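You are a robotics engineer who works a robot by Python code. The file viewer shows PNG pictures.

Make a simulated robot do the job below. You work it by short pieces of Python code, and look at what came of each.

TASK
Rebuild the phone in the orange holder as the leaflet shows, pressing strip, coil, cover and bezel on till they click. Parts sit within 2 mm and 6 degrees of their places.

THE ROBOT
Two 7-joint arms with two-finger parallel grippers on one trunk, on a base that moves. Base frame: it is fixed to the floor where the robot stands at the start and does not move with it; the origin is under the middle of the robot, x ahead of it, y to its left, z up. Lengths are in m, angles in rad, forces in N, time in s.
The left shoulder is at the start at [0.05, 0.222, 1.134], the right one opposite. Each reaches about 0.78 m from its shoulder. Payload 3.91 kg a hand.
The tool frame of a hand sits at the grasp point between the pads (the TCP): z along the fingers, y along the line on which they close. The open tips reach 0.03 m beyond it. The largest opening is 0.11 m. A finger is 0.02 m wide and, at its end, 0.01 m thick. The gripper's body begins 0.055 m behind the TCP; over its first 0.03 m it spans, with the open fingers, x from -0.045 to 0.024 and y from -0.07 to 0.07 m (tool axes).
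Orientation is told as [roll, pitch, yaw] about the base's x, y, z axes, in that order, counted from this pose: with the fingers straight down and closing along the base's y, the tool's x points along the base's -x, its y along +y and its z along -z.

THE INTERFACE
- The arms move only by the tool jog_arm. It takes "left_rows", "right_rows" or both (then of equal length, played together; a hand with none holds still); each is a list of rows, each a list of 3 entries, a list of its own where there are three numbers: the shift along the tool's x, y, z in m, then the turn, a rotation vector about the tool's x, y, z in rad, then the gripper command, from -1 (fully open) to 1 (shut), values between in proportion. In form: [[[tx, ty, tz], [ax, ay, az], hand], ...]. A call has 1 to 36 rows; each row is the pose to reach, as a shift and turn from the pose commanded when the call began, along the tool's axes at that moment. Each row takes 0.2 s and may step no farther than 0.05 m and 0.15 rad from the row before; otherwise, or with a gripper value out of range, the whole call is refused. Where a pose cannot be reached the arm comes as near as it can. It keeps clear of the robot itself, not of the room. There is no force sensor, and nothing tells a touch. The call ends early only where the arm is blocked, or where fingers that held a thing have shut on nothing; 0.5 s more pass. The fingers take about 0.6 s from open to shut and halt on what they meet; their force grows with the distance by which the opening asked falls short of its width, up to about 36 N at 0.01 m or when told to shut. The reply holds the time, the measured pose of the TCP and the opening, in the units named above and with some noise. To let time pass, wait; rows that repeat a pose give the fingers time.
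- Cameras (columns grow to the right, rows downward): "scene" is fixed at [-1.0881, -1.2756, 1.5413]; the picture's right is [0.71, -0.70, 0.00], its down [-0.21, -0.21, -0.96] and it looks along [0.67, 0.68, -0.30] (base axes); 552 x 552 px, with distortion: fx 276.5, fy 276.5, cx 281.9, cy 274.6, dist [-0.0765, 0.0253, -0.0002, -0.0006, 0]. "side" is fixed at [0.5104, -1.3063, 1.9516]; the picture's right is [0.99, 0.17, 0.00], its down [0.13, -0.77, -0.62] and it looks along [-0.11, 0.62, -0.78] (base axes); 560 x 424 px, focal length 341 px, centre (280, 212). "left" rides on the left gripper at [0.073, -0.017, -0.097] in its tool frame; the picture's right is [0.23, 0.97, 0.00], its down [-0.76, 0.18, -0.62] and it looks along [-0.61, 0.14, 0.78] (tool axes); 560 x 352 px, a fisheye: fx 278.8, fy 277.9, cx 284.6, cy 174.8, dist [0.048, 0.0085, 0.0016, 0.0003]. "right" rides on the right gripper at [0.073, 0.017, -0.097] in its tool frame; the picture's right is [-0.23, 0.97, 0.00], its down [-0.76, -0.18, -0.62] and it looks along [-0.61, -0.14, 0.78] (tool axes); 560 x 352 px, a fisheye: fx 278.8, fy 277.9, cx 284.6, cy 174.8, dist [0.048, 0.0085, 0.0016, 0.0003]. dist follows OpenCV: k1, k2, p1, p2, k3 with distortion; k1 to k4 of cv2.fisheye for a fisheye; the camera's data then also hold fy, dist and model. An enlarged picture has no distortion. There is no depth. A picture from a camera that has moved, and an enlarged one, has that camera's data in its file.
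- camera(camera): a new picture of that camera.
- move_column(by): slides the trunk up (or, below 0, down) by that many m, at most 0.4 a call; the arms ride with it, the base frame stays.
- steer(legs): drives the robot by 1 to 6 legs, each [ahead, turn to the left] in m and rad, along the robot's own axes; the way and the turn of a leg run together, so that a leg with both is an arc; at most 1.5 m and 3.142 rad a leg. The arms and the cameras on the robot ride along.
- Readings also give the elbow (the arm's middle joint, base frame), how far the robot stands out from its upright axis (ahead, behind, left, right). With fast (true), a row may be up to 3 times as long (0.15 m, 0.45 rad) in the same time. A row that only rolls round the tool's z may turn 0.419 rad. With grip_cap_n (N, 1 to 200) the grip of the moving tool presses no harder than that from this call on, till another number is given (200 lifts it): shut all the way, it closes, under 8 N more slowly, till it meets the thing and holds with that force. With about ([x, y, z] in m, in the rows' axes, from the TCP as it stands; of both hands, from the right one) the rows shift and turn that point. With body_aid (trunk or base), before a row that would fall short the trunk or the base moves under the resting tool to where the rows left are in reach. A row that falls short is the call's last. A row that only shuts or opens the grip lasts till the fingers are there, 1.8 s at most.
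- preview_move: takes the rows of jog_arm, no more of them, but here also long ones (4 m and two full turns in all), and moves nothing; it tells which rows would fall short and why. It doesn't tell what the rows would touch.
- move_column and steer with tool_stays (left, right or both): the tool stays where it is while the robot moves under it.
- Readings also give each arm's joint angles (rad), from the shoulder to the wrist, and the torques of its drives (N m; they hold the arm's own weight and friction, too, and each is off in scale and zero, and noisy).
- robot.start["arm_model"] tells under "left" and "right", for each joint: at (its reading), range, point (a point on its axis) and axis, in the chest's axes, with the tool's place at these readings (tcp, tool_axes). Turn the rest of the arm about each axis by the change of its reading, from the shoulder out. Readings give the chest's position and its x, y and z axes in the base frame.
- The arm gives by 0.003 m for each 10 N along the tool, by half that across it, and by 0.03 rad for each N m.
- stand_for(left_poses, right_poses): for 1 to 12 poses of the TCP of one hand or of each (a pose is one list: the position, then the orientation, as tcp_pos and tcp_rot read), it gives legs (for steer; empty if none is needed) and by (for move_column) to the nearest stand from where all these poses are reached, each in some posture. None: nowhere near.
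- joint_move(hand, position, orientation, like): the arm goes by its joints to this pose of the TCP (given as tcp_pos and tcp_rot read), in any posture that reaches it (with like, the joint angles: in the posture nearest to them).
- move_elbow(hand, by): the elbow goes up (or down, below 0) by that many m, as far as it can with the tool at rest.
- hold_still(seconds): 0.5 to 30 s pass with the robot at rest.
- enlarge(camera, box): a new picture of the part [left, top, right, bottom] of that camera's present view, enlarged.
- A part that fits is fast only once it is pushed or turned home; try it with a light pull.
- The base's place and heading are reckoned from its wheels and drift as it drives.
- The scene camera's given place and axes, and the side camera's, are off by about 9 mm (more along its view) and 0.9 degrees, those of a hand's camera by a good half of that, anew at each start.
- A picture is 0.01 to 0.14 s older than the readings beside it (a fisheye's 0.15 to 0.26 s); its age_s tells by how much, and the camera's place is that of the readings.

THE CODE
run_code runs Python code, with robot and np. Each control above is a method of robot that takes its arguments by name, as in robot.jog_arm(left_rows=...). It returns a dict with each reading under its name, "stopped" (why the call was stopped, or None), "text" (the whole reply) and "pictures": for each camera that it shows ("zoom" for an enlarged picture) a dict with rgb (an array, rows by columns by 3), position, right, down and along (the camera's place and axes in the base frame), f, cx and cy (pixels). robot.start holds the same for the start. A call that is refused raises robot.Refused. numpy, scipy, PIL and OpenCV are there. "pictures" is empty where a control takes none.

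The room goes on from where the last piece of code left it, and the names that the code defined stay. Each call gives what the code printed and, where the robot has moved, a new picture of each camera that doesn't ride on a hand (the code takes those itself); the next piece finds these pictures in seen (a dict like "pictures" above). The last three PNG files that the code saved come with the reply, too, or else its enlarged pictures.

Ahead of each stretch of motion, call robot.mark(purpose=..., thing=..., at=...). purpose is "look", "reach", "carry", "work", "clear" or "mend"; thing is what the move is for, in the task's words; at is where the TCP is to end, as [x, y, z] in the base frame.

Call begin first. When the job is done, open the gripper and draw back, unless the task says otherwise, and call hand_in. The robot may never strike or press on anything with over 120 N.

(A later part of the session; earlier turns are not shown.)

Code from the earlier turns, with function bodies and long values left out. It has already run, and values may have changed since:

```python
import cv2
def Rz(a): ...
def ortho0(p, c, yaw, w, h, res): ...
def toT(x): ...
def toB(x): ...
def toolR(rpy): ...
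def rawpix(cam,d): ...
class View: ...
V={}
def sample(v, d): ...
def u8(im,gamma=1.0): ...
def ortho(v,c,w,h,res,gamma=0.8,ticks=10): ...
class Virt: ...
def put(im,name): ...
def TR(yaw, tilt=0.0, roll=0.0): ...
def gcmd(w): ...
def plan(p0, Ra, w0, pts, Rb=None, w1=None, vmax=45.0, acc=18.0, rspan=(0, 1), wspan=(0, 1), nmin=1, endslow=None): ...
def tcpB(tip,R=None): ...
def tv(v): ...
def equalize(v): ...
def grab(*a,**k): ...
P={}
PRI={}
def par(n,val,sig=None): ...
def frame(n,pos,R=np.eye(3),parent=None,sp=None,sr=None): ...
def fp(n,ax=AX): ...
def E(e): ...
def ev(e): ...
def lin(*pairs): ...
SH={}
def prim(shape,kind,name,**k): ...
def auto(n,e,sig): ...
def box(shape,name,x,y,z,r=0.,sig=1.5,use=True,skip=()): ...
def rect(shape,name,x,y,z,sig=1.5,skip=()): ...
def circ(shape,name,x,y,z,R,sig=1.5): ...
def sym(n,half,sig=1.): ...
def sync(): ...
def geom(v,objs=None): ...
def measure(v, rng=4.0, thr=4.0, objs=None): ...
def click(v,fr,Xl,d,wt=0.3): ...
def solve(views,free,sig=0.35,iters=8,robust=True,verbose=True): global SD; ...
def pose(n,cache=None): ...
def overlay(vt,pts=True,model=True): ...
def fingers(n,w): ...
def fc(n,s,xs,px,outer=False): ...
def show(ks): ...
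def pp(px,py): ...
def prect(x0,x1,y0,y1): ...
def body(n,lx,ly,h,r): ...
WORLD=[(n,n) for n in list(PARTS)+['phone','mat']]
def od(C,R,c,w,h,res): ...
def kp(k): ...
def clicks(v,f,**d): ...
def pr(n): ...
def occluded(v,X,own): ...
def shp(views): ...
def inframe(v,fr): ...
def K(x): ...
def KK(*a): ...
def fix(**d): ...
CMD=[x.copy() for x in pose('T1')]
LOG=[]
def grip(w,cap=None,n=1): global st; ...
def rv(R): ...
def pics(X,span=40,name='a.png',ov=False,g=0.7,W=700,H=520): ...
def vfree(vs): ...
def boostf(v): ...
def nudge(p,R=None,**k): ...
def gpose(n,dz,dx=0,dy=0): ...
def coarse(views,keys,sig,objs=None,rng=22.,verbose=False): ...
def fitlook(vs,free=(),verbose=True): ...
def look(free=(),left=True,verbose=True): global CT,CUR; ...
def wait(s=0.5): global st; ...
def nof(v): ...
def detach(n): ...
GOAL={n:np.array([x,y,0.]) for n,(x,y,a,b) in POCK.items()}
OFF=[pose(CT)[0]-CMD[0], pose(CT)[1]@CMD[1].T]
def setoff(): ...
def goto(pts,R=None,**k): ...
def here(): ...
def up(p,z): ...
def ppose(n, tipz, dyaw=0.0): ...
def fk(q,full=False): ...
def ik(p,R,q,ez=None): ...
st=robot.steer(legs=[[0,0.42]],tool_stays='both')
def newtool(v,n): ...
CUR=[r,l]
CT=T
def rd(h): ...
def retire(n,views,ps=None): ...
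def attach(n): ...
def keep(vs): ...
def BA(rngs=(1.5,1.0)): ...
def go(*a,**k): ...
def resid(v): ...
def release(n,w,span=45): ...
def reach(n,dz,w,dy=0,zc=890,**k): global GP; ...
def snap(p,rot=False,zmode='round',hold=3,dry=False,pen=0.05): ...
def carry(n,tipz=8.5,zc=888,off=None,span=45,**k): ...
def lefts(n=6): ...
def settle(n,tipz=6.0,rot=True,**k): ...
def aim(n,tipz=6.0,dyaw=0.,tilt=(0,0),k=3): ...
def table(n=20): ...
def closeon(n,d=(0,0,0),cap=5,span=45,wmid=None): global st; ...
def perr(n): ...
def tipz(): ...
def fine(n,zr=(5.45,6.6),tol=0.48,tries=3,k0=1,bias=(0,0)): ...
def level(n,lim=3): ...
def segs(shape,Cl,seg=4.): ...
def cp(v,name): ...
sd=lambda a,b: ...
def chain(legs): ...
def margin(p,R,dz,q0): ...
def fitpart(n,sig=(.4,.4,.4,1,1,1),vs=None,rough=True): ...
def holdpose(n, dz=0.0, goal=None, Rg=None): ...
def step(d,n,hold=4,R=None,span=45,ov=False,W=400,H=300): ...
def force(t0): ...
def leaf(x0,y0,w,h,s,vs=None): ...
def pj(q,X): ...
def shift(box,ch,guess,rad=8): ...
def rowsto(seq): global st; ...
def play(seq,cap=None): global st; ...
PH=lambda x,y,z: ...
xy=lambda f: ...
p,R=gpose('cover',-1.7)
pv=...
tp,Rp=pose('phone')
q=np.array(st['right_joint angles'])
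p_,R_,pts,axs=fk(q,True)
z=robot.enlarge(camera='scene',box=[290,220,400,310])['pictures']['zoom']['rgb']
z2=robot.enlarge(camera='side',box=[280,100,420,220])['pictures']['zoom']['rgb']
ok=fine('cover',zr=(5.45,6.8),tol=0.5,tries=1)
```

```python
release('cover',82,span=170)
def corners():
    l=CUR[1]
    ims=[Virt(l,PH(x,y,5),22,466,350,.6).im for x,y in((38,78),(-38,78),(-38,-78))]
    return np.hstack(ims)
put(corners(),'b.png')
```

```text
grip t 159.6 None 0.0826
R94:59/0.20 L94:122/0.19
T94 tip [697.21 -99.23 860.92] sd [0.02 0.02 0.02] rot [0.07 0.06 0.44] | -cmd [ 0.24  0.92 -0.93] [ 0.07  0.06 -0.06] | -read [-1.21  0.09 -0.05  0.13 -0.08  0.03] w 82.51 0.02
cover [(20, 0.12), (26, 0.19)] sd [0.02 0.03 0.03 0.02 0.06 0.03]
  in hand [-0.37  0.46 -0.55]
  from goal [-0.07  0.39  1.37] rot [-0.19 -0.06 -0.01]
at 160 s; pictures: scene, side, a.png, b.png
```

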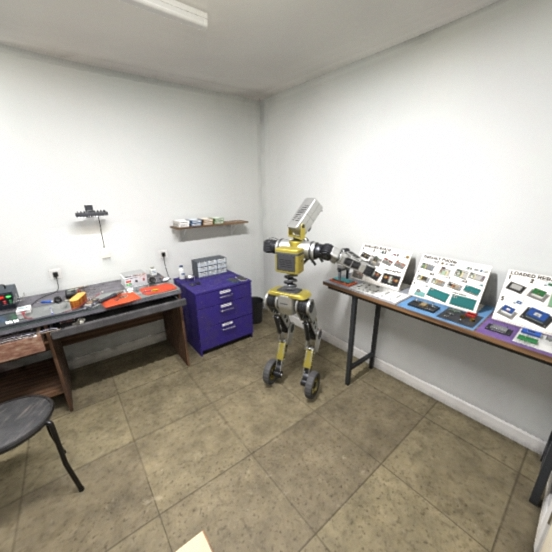

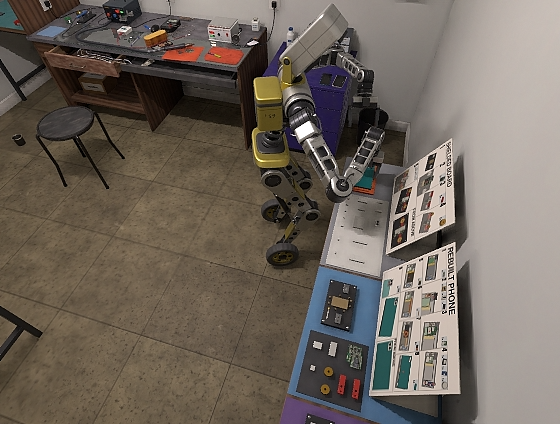

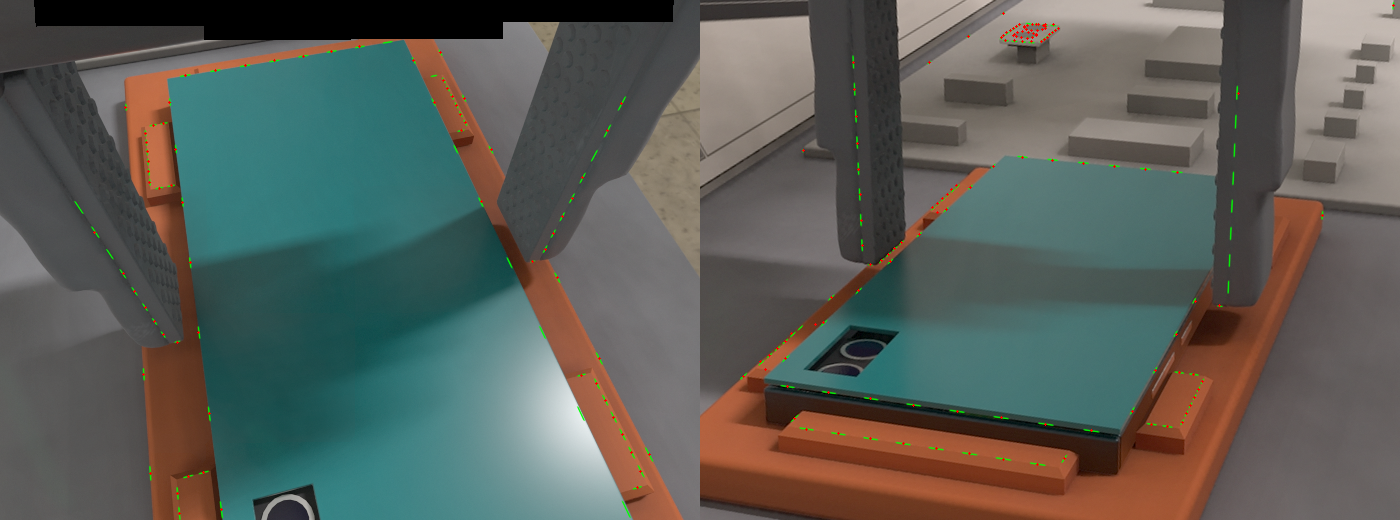

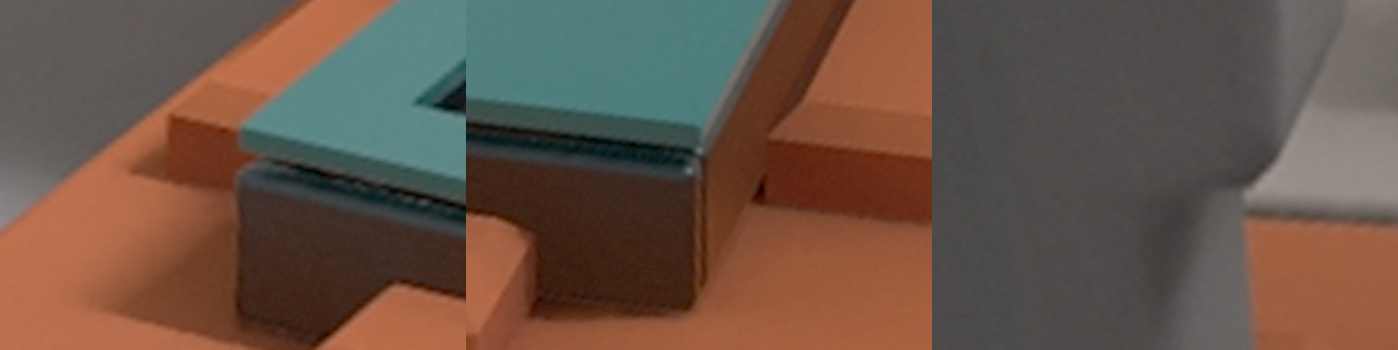

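```python
tq0=np.array(st['right_joint torques'])
off=np.array([.25,.9,-.9]); c=CMD[0].copy(); e=PH(0,0,0)-off; e[:2]=c[:2]
robot.mark(purpose='work',thing='cover',at=tcpB(PH(0,0,6.3),CMD[1]))
seq=[([c[0],c[1],e[2]+z],w) for z,w in((9.5,82),(11.5,82),(12,66),(11.5,50),(10,44),(8.5,44),(7,44),(5.5,44),(4,44),(2.5,44),(1,44),(-.5,44),(-1.7,44),(-1.7,44),(-1.7,44))]
play(seq,cap=20)
print('force',force(tq0))
look(free=('cover',)); fitpart('cover',(.5,.5,.8,.5,.5,.5)); pics(pose('cover')[0]+[0,10,0],170,ov=True)
put(corners(),'b.png')
```

```text
rows 15 t 163.9 stopped None read [699.1 -99.4 860.4] w 0.0438
force [ -1.4   0.6 -18.1]
R95:35/0.14 L95:117/0.10
T95 tip [698.05 -99.96 860.35] sd [0.03 0.03 0.07] rot [ 0.03 -0.18  0.38] | -cmd [1.08 0.19 6.45] [ 0.03 -0.18 -0.13] | -read [-1.05 -0.62 -1.01 -0.01  0.02 -0.01] w 43.75 -0.02
cover [(16, 0.18), (25, 0.16)] sd [0.02 0.05 0.03 0.02 0.06 0.03]
  in hand [0.73 0.01 0.36]
  from goal [ 0.31  0.74 -0.11] rot [-0.14 -0.62  0.  ]
at 164 s; pictures: scene, side, a.png, b.png
```

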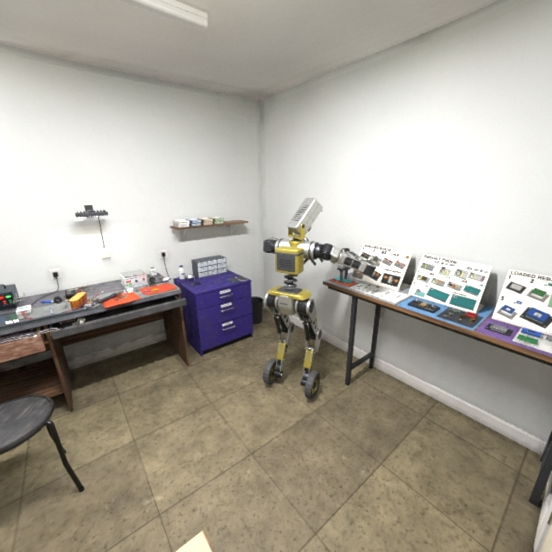

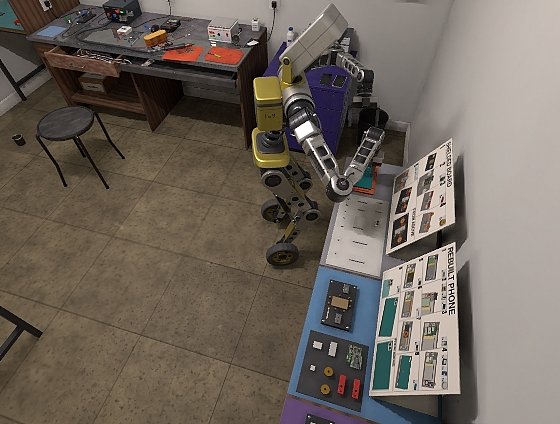

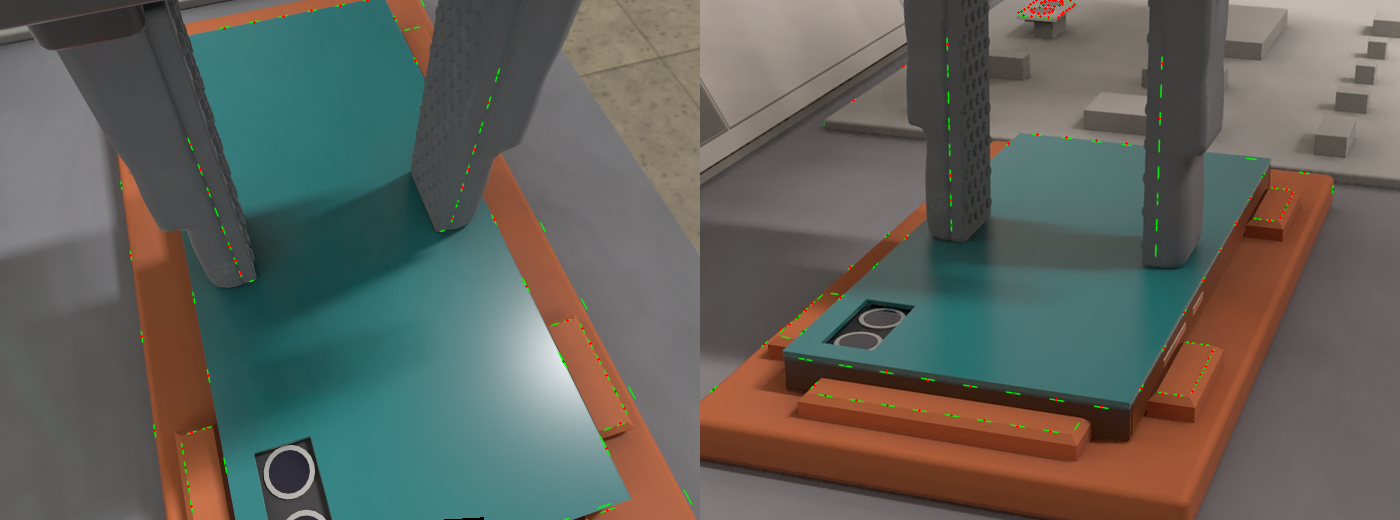

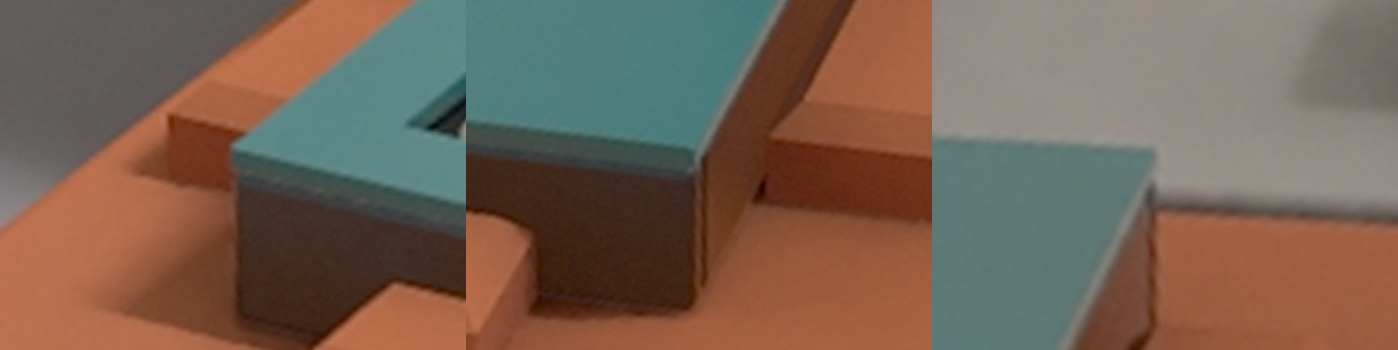

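```python
c=CMD[0].copy()
robot.mark(purpose='clear',thing='cover',at=tcpB(PH(0,0,18),CMD[1]))
play([([c[0],c[1],e[2]+z],w) for z,w in((2,44),(7,44),(13,44),(18,44),(18,44))])
look(free=('cover',)); frame('cover',PH(0,0,5.5),Rp,sp=1,sr=1); fitpart('cover',(.5,.5,.8,.3,.3,.3)); pics(pose('cover')[0]+[0,10,0],170,ov=True)
put(corners(),'b.png')
```

```text
rows 5 t 165.2 stopped None read [ 697.7 -100.9  873.3] w 0.0442
R96:55/0.19 L96:123/0.09
T96 tip [ 697.4  -100.9   873.97] sd [0.03 0.03 0.03] rot [-0.28  0.16  0.39] | -cmd [ 0.43 -0.75  0.37] [-0.28  0.16 -0.12] | -read [-0.1  -0.73 -0.68 -0.25  0.03 -0.06] w 44.13 0.01
cover [(13, 0.1), (27, 0.11)] sd [0.03 0.05 0.04 0.02 0.06 0.03]
  in hand [ 1.53  0.9  13.72]
  from goal [0.5  0.55 0.14] rot [-0.16  0.01 -0.12]
at 165 s; pictures: scene, side, a.png, b.png
```

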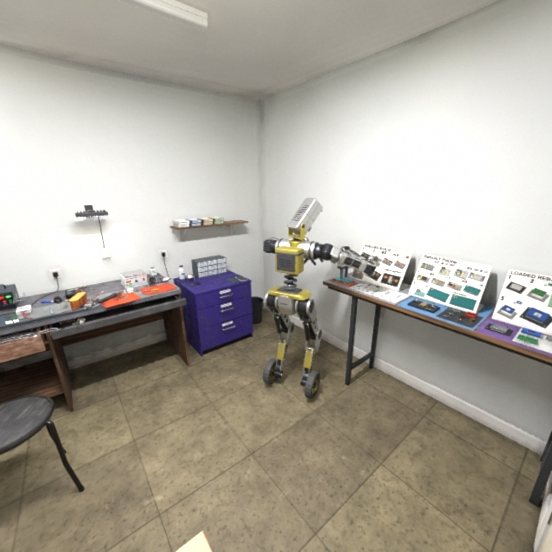

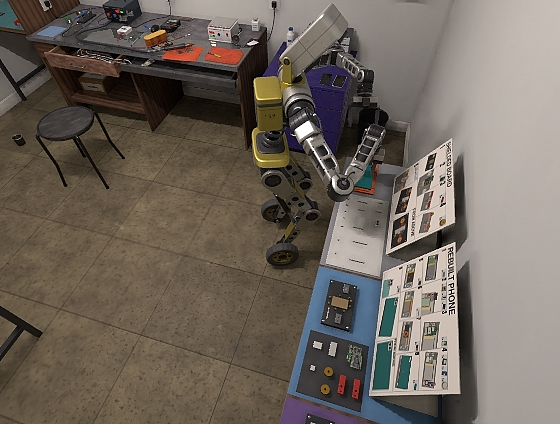

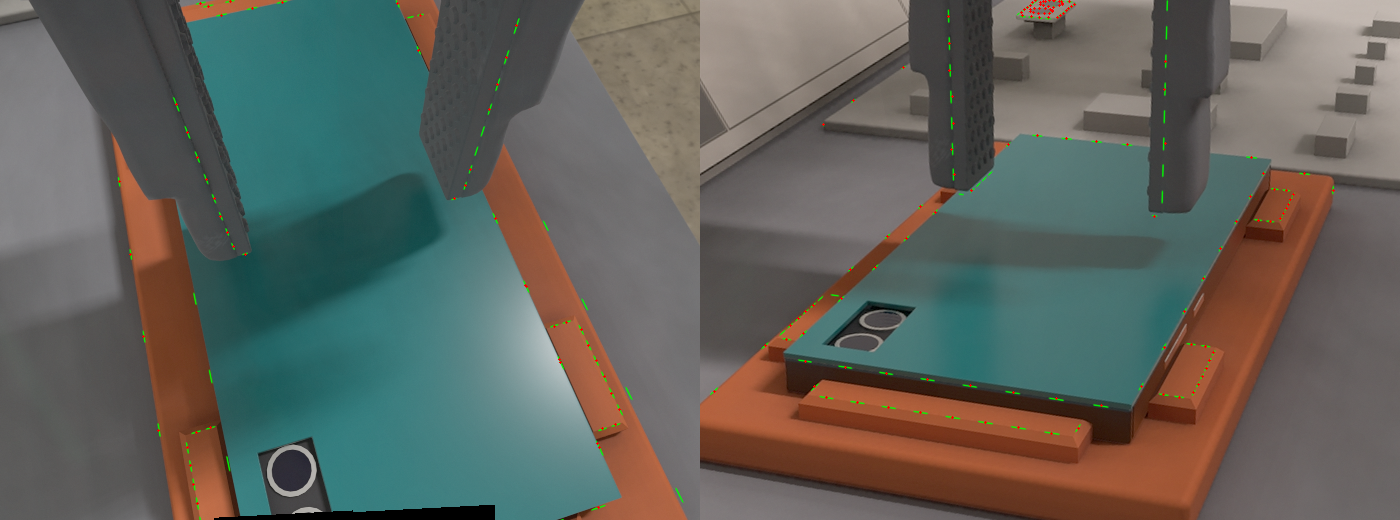

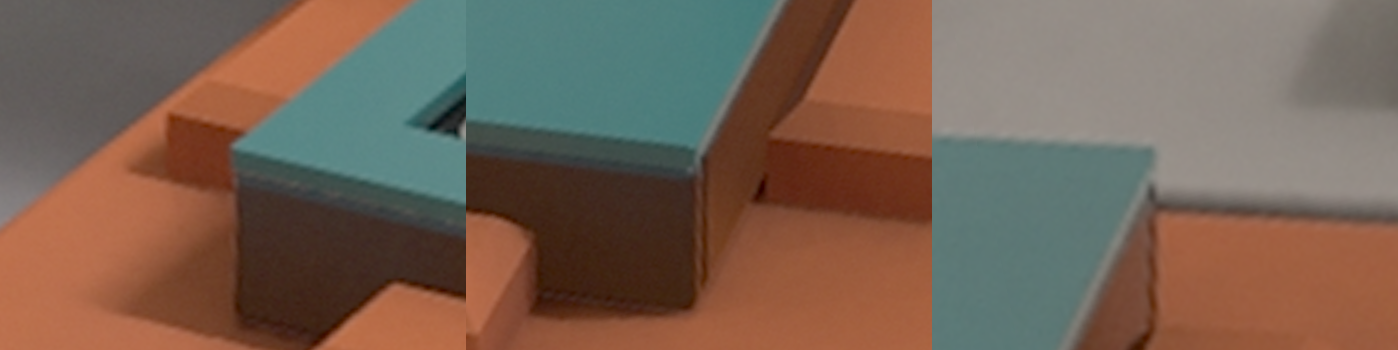

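```python
tb=pose('bezel')[0]
ims=[Virt(V[k],tb,40,466,380,.7).im for k in ('L96','L90','R1')]
cands=[]
for k,v in V.items():
    try:
        im=Virt(v,tb,40,466,380,.7).im
        if (im.sum(2)>0).mean()>.6: cands.append((np.linalg.norm(v.C-tb),k,im))
    except Exception as ex: pass
cands.sort(key=lambda x:x[0]); print([(round(a),b) for a,b,_ in cands])
put(np.vstack([np.hstack(ims),np.hstack([c[2] for c in cands[:3]])]),'a.png')
SH['cover'][1]['skip']=()
ims=pics(PH(26,60,6),45,ov=True,name='b.png')
```

```text
[(245, 'R1'), (489, 'R0'), (489, 'sR0'), (528, 'L0'), (528, 'sL0'), (635, 'L2'), (635, 'L4'), (635, 'L1'), (635, 'sL1'), (638, 'L94'), (638, 'L89'), (638, 'L93'), (639, 'L85'), (639, 'L91'), (639, 'L86'), (639, 'L83'), (639, 'L84'), (639, 'L87'), (639, 'L88'), (639, 'L90'), (639, 'L92'), (639, 'L42k'), (639, 'sL'), (639, 'L96'), (639, 'L95'), (1421, 'S0'), (1421, 'sS'), (2126, 'C0')]
at 165 s; pictures: a.png, b.png
```

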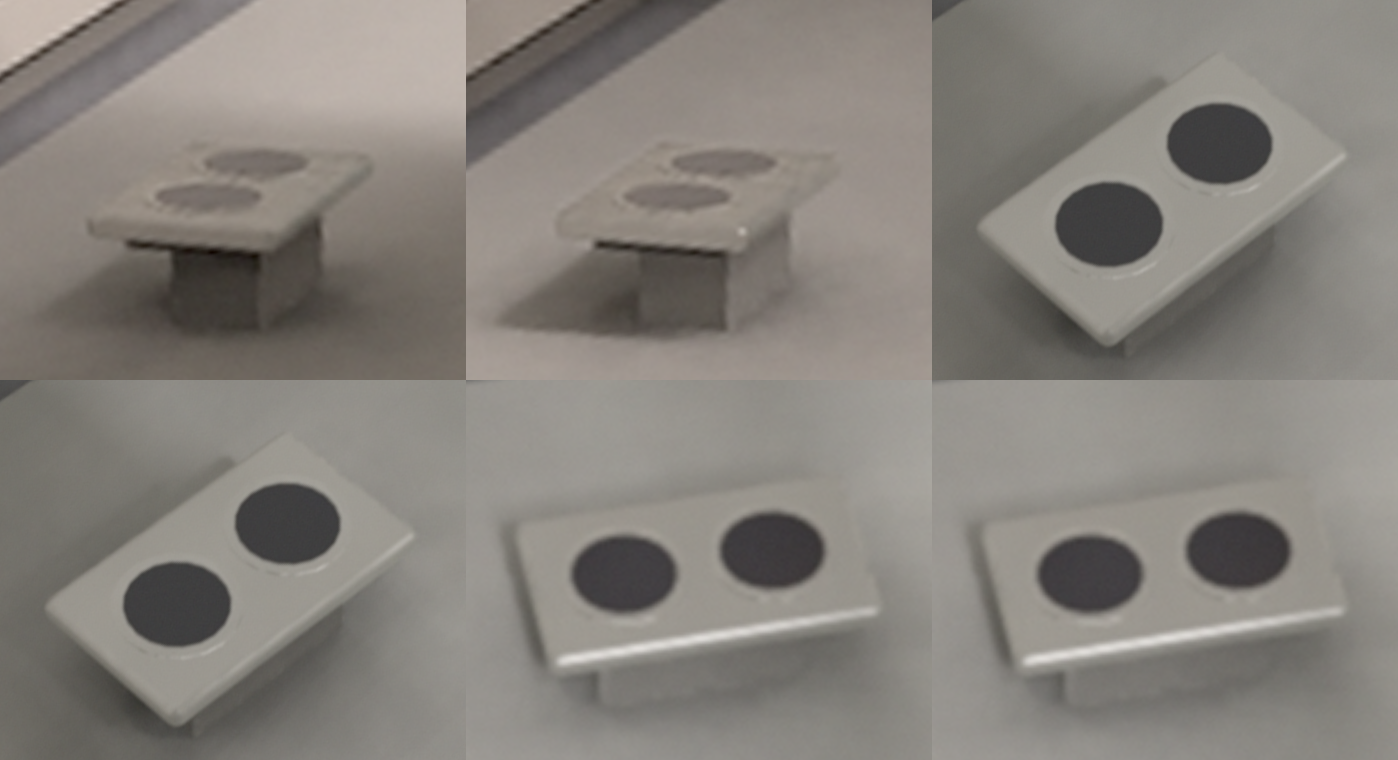

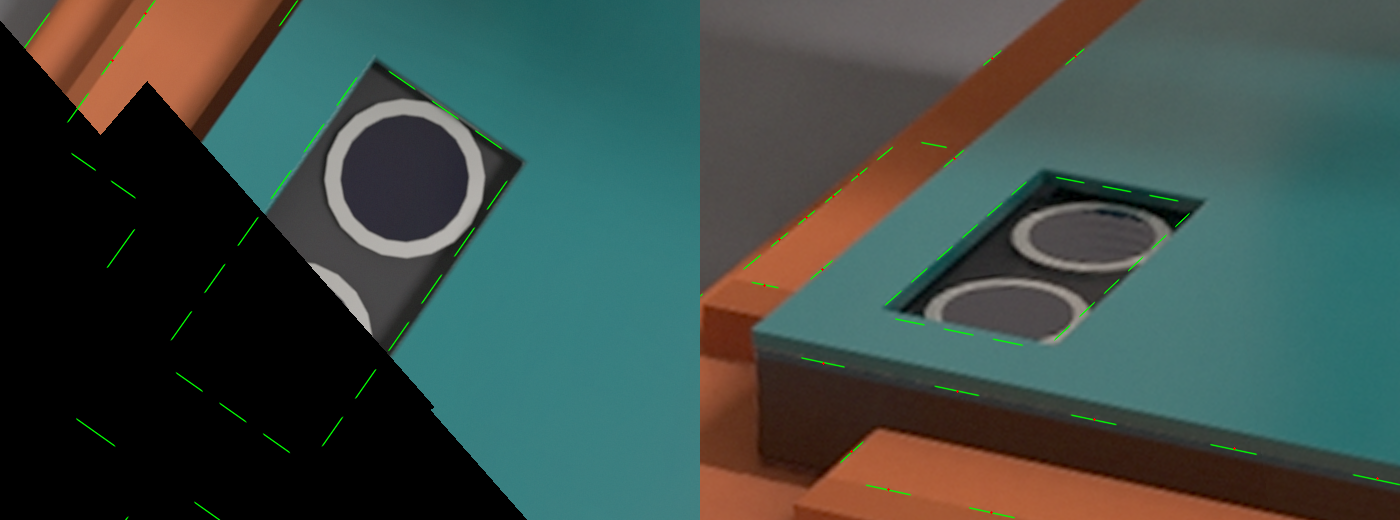

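```python
SH['cover'][0]['skip']=('z0',)
par('cover.hx',37.95,.1); par('cover.hy',77.95,.1)
for k,v in(('x0',20),('x1',32),('y0',48),('y1',72)): par('cover:hole.'+k,v,.5)
frame('cover',PH(0.2,0.1,5.5),Rp,sp=1,sr=[.03,.03,.5]); par('cover.z',P['cover.z'],.1)
vs=CUR
for rng in(1.8,1.3,1.0):
    for v in vs: measure(v,rng if v.cam=='right' else rng*.7,2,objs=[('cover','cover')])
    solve(vs,fp('cover')+['cover.hx','cover.hy']+['cover:hole.'+k for k in('x0','x1','y0','y1')]+vfree(vs))
t,R=pose('cover'); print((Rp.T@(t-tp)).round(2),rv(Rp.T@R).round(2),{k:round(float(P[k]),2) for k in P if k.startswith('cover:') or k in('cover.hx','cover.hy')})
hc=t+R@np.array([(P['cover:hole.x0']+P['cover:hole.x1'])/2,(P['cover:hole.y0']+P['cover:hole.y1'])/2,.8]); print('hole centre',(Rp.T@(hc-tp)).round(2))
ims=pics(PH(26,60,6),45,ov=True,name='b.png')
# bezel: origin at the plate's underside
tb,Rb=pose('bezel'); top=tb[2]+P['bezel.lz']
print('lens top',top)
frame('bezel',[tb[0],tb[1],854.6],Rz(np.radians(.4)),sp=1,sr=[.15,.15,2]); par('bezel.h',1.5,.3); par('bezel.lz',top-854.6,.4); par('bezel.hx',8.5,.3); par('bezel.hy',15,.3); SH['bezel'][0]['r']=.4
sync()
put(np.hstack([overlay(Virt(V[k],tb,40,700,500,.7)) for k in ('L96','R1')]),'a.png')
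```

```text
R96:78/0.16 L96:152/0.13
R96:79/0.15 L96:152/0.12
R96:79/0.15 L96:152/0.12
[0.34 0.3  5.59] [-0.01 -0.01 -0.03] {'cover.hx': 37.85, 'cover.hy': 77.79, 'cover:hole.x0': 19.98, 'cover:hole.x1': 31.77, 'cover:hole.y0': 47.94, 'cover:hole.y1': 71.65}
hole centre [26.25 60.08  6.38]
lens top 856.5539604547581
at 165 s; pictures: b.png, a.png
```

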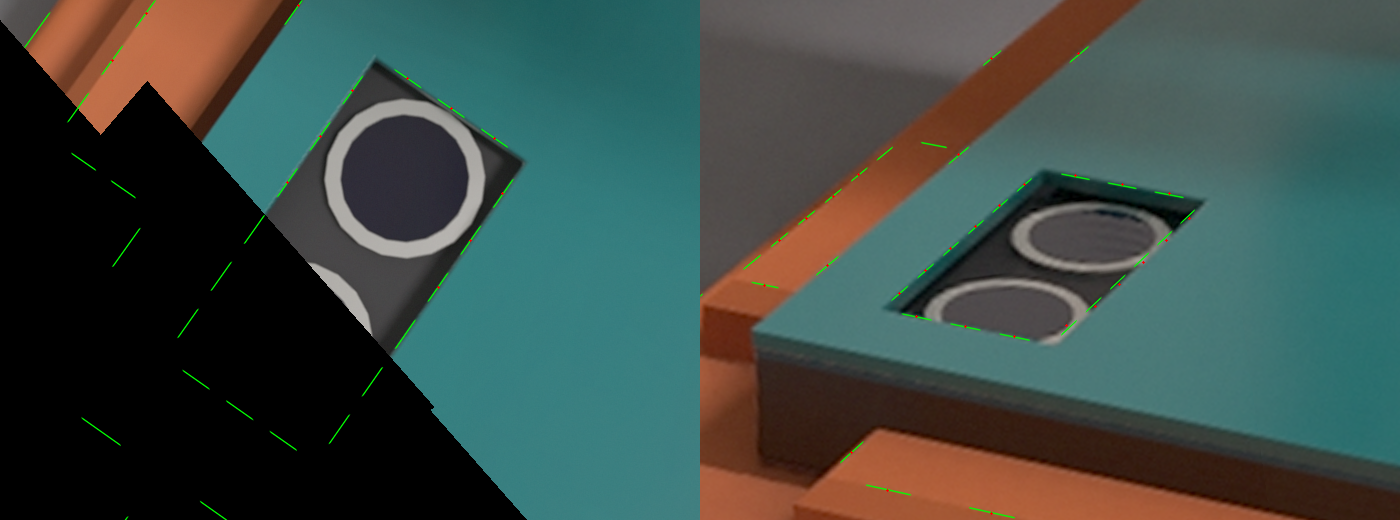

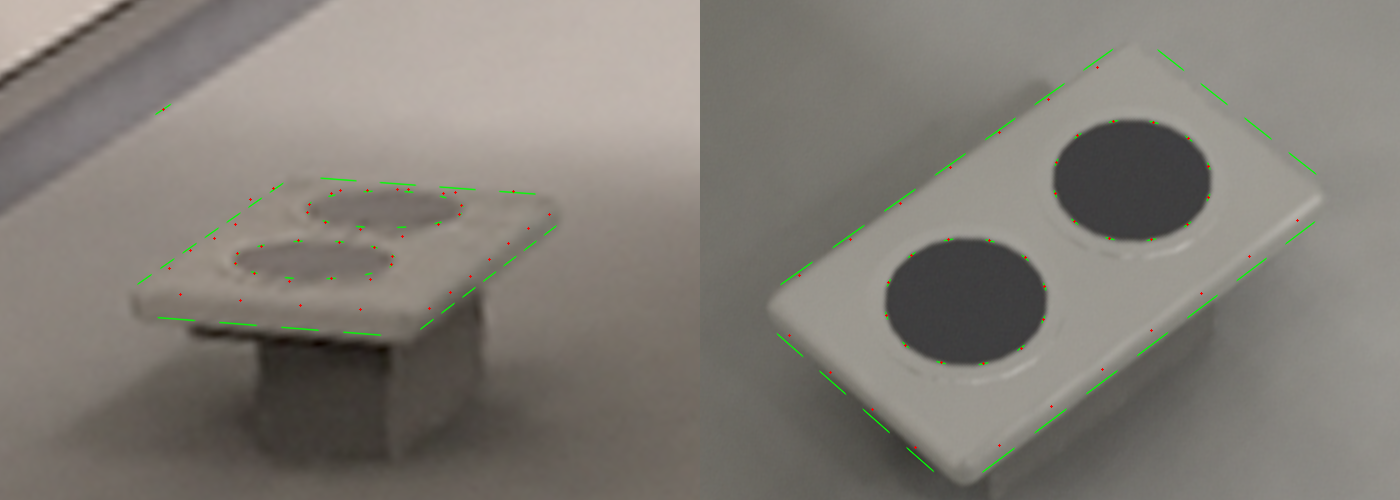

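```python
vs=[V['R1'],V['L96'],V['L94'],V['L92']]
for rng in(1.5,1.2,1.0):
    for v in vs: measure(v,rng if v.cam=='right' else rng*.7,2,objs=[('bezel','bezel')])
    solve(vs,fp('bezel')+['bezel.h','bezel.hx','bezel.hy','bezel.lz','bezel.l','bezel.lr'])
print(pose('bezel')[0].round(2),rv(pose('bezel')[1]).round(2),{k:round(float(P[k]),2) for k in ['bezel.h','bezel.hx','bezel.hy','bezel.lz','bezel.l','bezel.lr']})
par('bezel.sx',5.6,.4);par('bezel.sy',11.6,.4);par('bezel.sz',-1.6,.4)
if len(SH['bezel'])==3: box('bezel','spig',sym('bezel.sx'),sym('bezel.sy'),['bezel.sz',K(0)],skip=('z1',),use=True)
sync()
put(np.hstack([overlay(Virt(V[k],pose('bezel')[0],40,700,500,.7)) for k in ('L96','R1')]),'a.png')
GOAL['bezel']=np.array([26.25,60.15,6.35])
p,R=gpose('bezel',-.5)
pv=robot.preview_move(right_rows=chain([([up(here(),886),up(p,886),p],R),([up(p,884),up(PH(26,60,6),884),PH(26,60,0)],TR(-89.5))]))
print(pv['text'])
```

```text
R1:274/0.11 L96:151/0.12 L94:149/0.21 L92:138/0.15
R1:279/0.10 L96:151/0.10 L94:148/0.21 L92:138/0.14
R1:279/0.10 L96:149/0.11 L94:147/0.20 L92:138/0.14
[ 785.58 -350.03  854.2 ] [-0.06 -0.08  0.34] {'bezel.h': 1.83, 'bezel.hx': 8.38, 'bezel.hy': 14.4, 'bezel.lz': 2.34, 'bezel.l': 6.49, 'bezel.lr': 4.57}
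Traceback (most recent call last):
  File "code126", line 7, in <module>
    if len(SH['bezel'])==3: box('bezel','spig',sym('bezel.sx'),sym('bezel.sy'),['bezel.sz',K(0)],skip=('z1',),use=True)
                                               ~~~^^^^^^^^^^^^
TypeError: sym() missing 1 required positional argument: 'half'
at 165 s; pictures: none, as the robot has not moved
```

```python
if len(SH['bezel'])==3: prim('bezel','box','spig',b=[[{'bezel.sx':-1.},{'bezel.sx':1.}],[{'bezel.sy':-1.},{'bezel.sy':1.}],['bezel.sz',{'1':0.}]],r=0.,use=True,skip=('z1',))
par('bezel.sz',-1.4,.4)
sync()
put(np.hstack([overlay(Virt(V[k],pose('bezel')[0],40,700,500,.7)) for k in ('L96','R1')]),'a.png')
GOAL['bezel']=np.array([26.25,60.15,6.35])
p,R=gpose('bezel',-.3)
pv=robot.preview_move(right_rows=chain([([up(here(),886),up(p,886),p],R),([up(p,884),up(PH(26,60,6),884),PH(26,60,0)],TR(-89.5))]))
print(pv['text'])
```

```text
every row is in reach
at 165 s; pictures: scene, side, a.png
```

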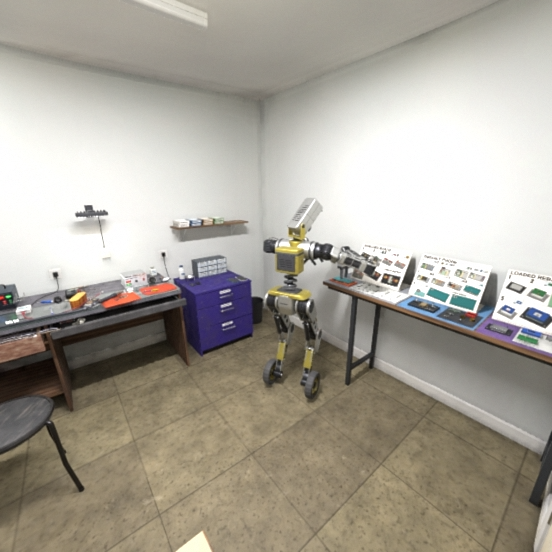

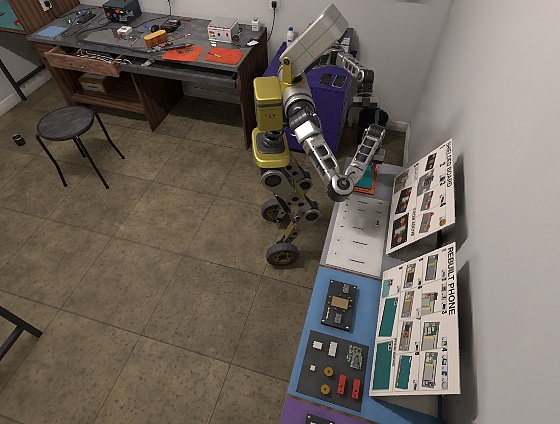

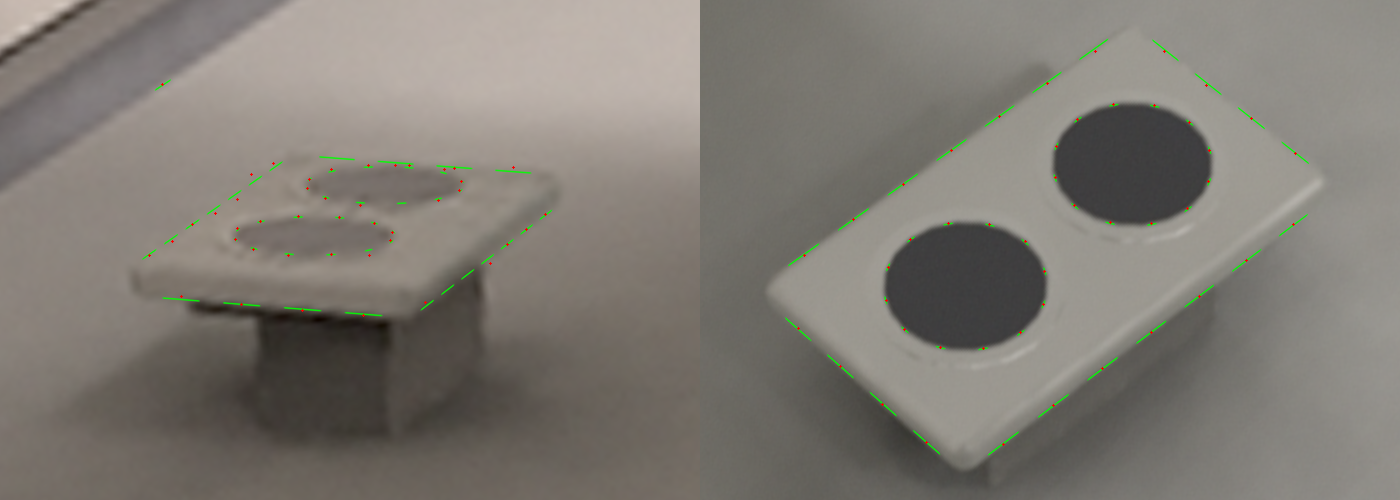

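```python
OFF[0]=np.array([0.9,0.3,-0.8])
reach('bezel',-.3,28,zc=884)
ims=pics(pose('bezel')[0],60,ov=True)
```

```text
rows 13 t 167.9 stopped None read [ 785.  -350.9  855.1] w 0.0278 chest z 1.1336
R97:66/0.39 L97:164/0.13
T97 tip [ 783.55 -350.47  855.32] sd [0.01 0.03 0.05] rot [0.11 0.1  0.33] | -cmd [-1.13 -0.14  0.62] [ 0.11  0.1  -0.01] | -read [-0.47 -0.   -0.07  0.08 -0.17 -0.08] w 27.81 0.01
bezel [(45, 0.25), (45, 0.14)] sd [0.01 0.03 0.04 0.1  0.13 0.09]
  in hand [0.4  2.01 1.14]
  world [ 785.55 -350.05  854.17] [-0.15 -0.05  0.74]
part moved [-0.03 -0.02 -0.03] | tip - wanted [-2.03 -0.44  1.42] [ 0.11  0.1  -0.01] [0.473, 1.77, -0.838, 1.724, -1.438, 1.199, -1.159]
at 168 s; pictures: scene, side, a.png
```

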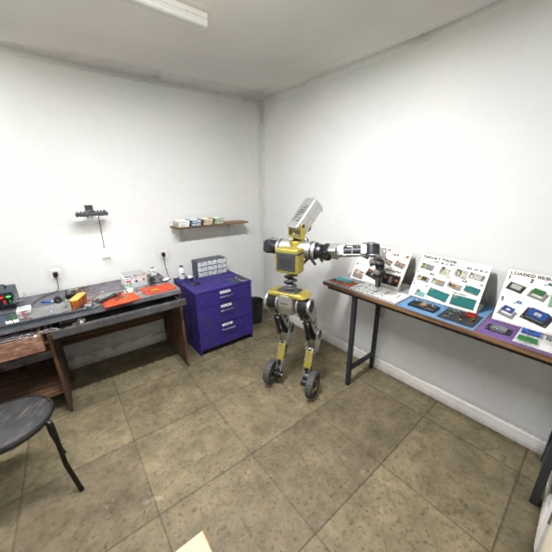

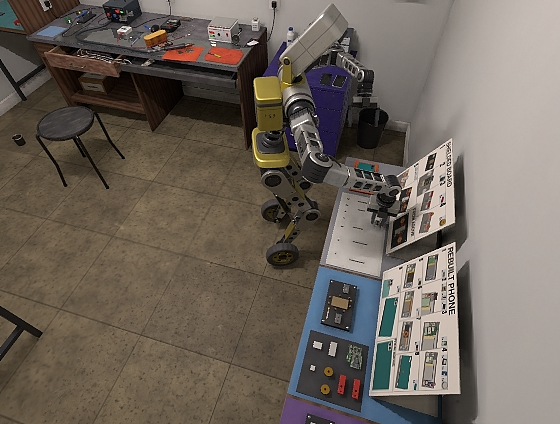

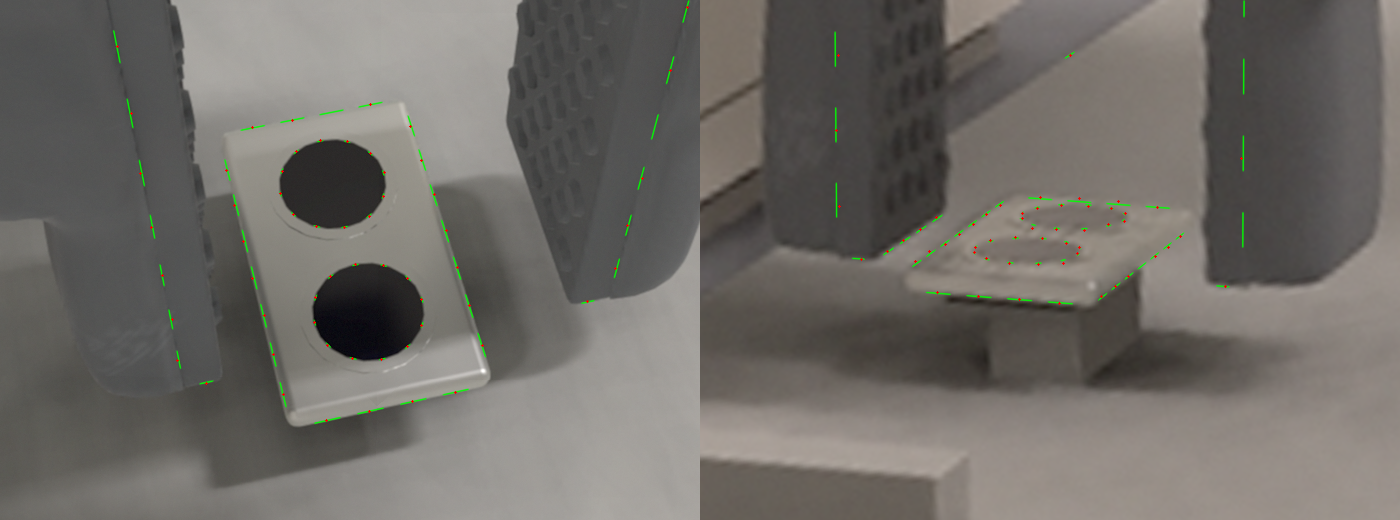

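```python
closeon('bezel',d=(1.5,0.3,-1.2),cap=5,span=50,wmid=24)
ims=pics(pose('bezel')[0],50,ov=True)
```

```text
close t 169.8 None 0.0167
R98:16/0.33 L98:116/0.14
T98 tip [ 785.1  -349.04  853.13] sd [0.05 0.37 0.15] rot [-0.01  0.19  0.43] | -cmd [-1.08  0.99 -0.38] [-0.01  0.19  0.09] | -read [-0.18 -0.11  0.88  0.04 -0.04  0.01] w 16.74 0.02
bezel [(31, 0.13), (26, 0.26)] sd [0.04 0.02 0.06 0.38 0.14 0.11]
  in hand [-0.86  0.12 -1.33]
  world [ 785.22 -349.9   854.46] [-0.12  2.43  0.62]
T97 T98 dcmd(base) [ 1.53  0.11 -1.2 ] [0. 0. 0.] dact [ 1.72  1.22 -2.19] [-0.11  0.1   0.1 ] off [-0.95  1.12 -0.38]
at 170 s; pictures: scene, side, a.png
```

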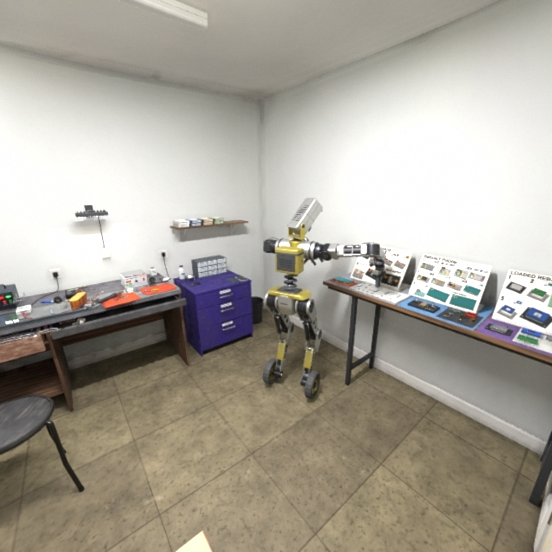

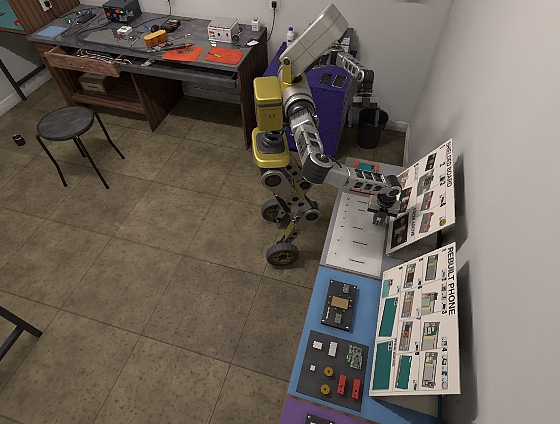

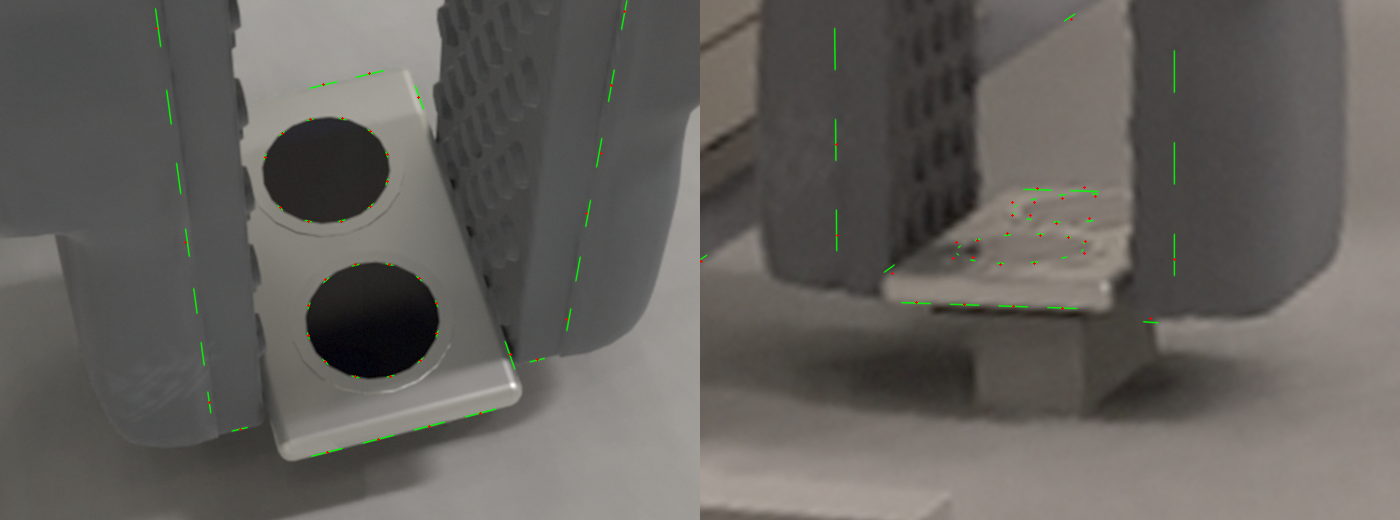

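```python
carry('bezel',tipz=10.5,zc=884,off=[0.0,0.4,-0.6],span=60)
ims=pics(pose('bezel')[0],60,ov=True)
```

```text
rows 16 t 173.1 stopped None read [726.5 -40.1 866.2] w 0.0168 chest z 1.1336
chest moved [0.1 0.  0. ] [0.956, 0.939, -1.0, 2.058, -1.855, 1.777, -0.176]
R99:49/0.22 L99:96/0.18
T99 tip [726.7  -40.98 867.4 ] sd [0.04 0.04 0.09] rot [-0.1   0.24  0.45] | -cmd [ 3.35 -1.84  1.52] [-0.1   0.24 -0.05] | -read [ 0.05 -1.66  1.31 -0.05  0.05  0.07] w 16.66 -0.01
bezel [(30, 0.09), (14, 0.27)] sd [0.03 0.02 0.05 0.37 0.12 0.12]
  in hand [-0.91  0.09 -1.13]
  from goal [ 3.32 -2.3   7.4 ] rot [-0.31  2.55  0.14]
at 173 s; pictures: scene, side, a.png
```

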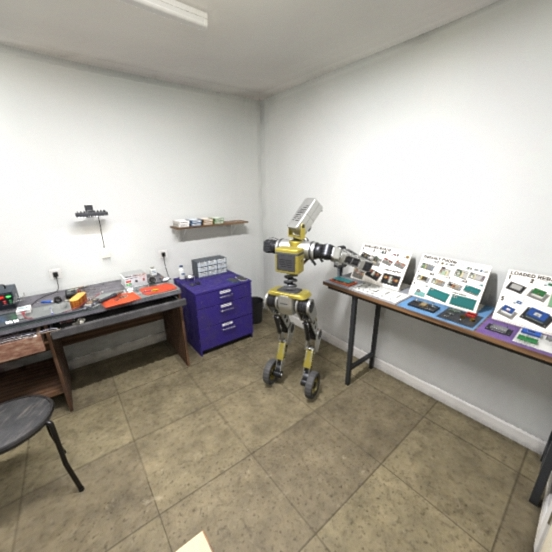

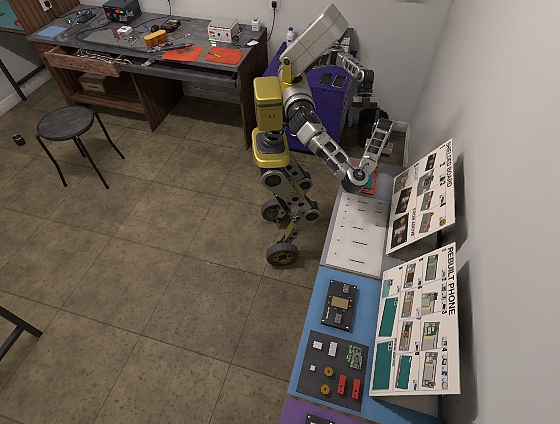

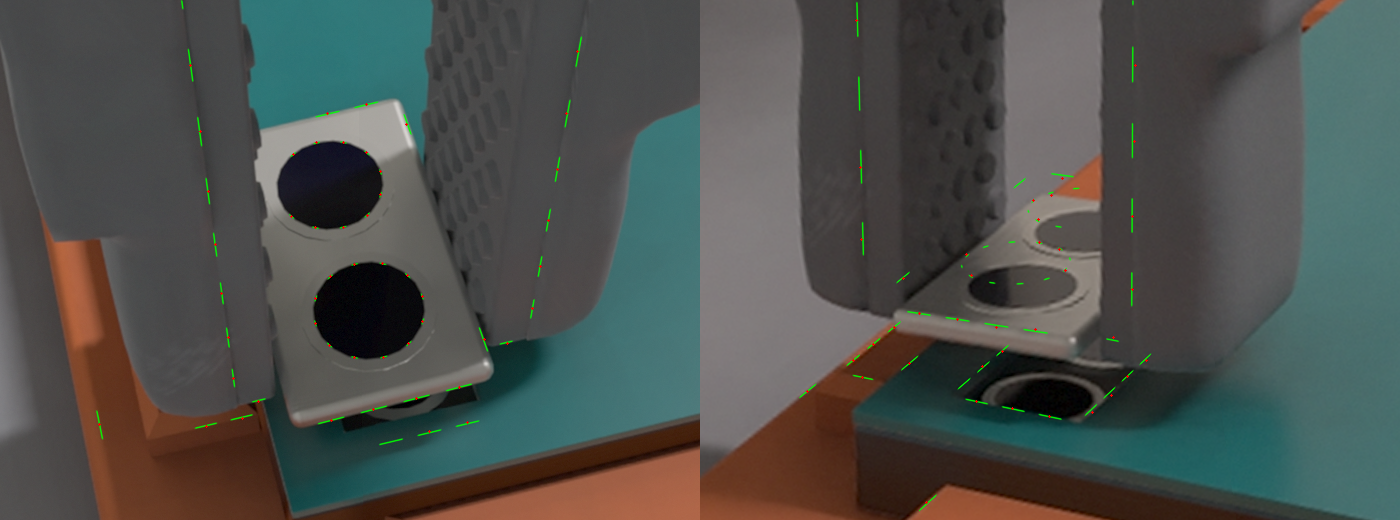

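```python
def refit(n,shape=False,init=(-.7,0,-.2)):
    vs=CUR;r,l=vs;T=CT
    for a,d in zip(fp(T),list(init)+[0,0,0]): P[a]=PRI[a][0]+d
    sync()
    stat=[o for o in WORLD if o[0] in('phone','cover','mat',n)]
    coarse(vs,fp(T),[.7,.7,.7,.08,.08,.08],stat+[r.objs[0]],verbose=True)
    for rng in(1.6,1.2,1.0):
        for v in vs:
            v.ms=[]; measure(v,rng if v.cam=='right' else rng*.8,2.5,objs=stat); measure(v,1.2,1.5,objs=[r.objs[0]]); boostf(v)
        solve(vs,vfree(vs)+[T+'.w',T+'.o']+fp(n)+(['bezel.h','bezel.hx','bezel.hy','bezel.lz','bezel.l','bezel.lr'] if shape else []))
    t,R=pose(T)
    LOG[:]=[x for x in LOG if x[0]!=T]; LOG.append((T,CMD[0].copy(),CMD[1].copy(),t,R,np.array(st['right_joint angles']),np.array(st['right_joint torques'])))
    print(T,'tip',t.round(2),'tipz',round(tipz(),2),'rot',rv(R@TR(-90).T).round(2),'| -cmd',(t-CMD[0]).round(2),'| -read',np.array([P[a]-PRI[a][0] for a in fp(T)]).round(2))
    tb,Rb=pose(n); print('in hand',(R.T@(tb-t)).round(2),'from goal',(Rp.T@(tb-tp)-GOAL[n]).round(2),'rot',rv(Rp.T@Rb).round(2))
P['bezel.z']=-1.3
refit('bezel',True)
print({k:round(float(P[k]),2) for k in ['bezel.h','bezel.hx','bezel.hy','bezel.lz','bezel.l','bezel.lr']})
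ims=pics(pose('bezel')[0],60,ov=True); ims=pics(pose('bezel')[0],160,ov=True,name='b.png')
```

```text
coarse [-0.69 -0.11  0.07  0.    0.01  0.14] 77.4 195
R99:79/0.15 L99:109/0.13
R99:78/0.14 L99:110/0.12
R99:76/0.14 L99:109/0.12
T99 tip [725.19 -39.5  865.78] tipz 10.99 rot [-0.05  0.24  0.48] | -cmd [ 1.85 -0.36 -0.11] | -read [-1.46 -0.18 -0.32  0.01  0.05  0.11]
in hand [-0.72  0.16 -1.65] from goal [ 1.89 -0.63  6.29] rot [-0.21  2.07  0.12]
{'bezel.h': 1.5, 'bezel.hx': 8.46, 'bezel.hy': 14.5, 'bezel.lz': 2.14, 'bezel.l': 6.46, 'bezel.lr': 4.57}
at 173 s; pictures: a.png, b.png
```

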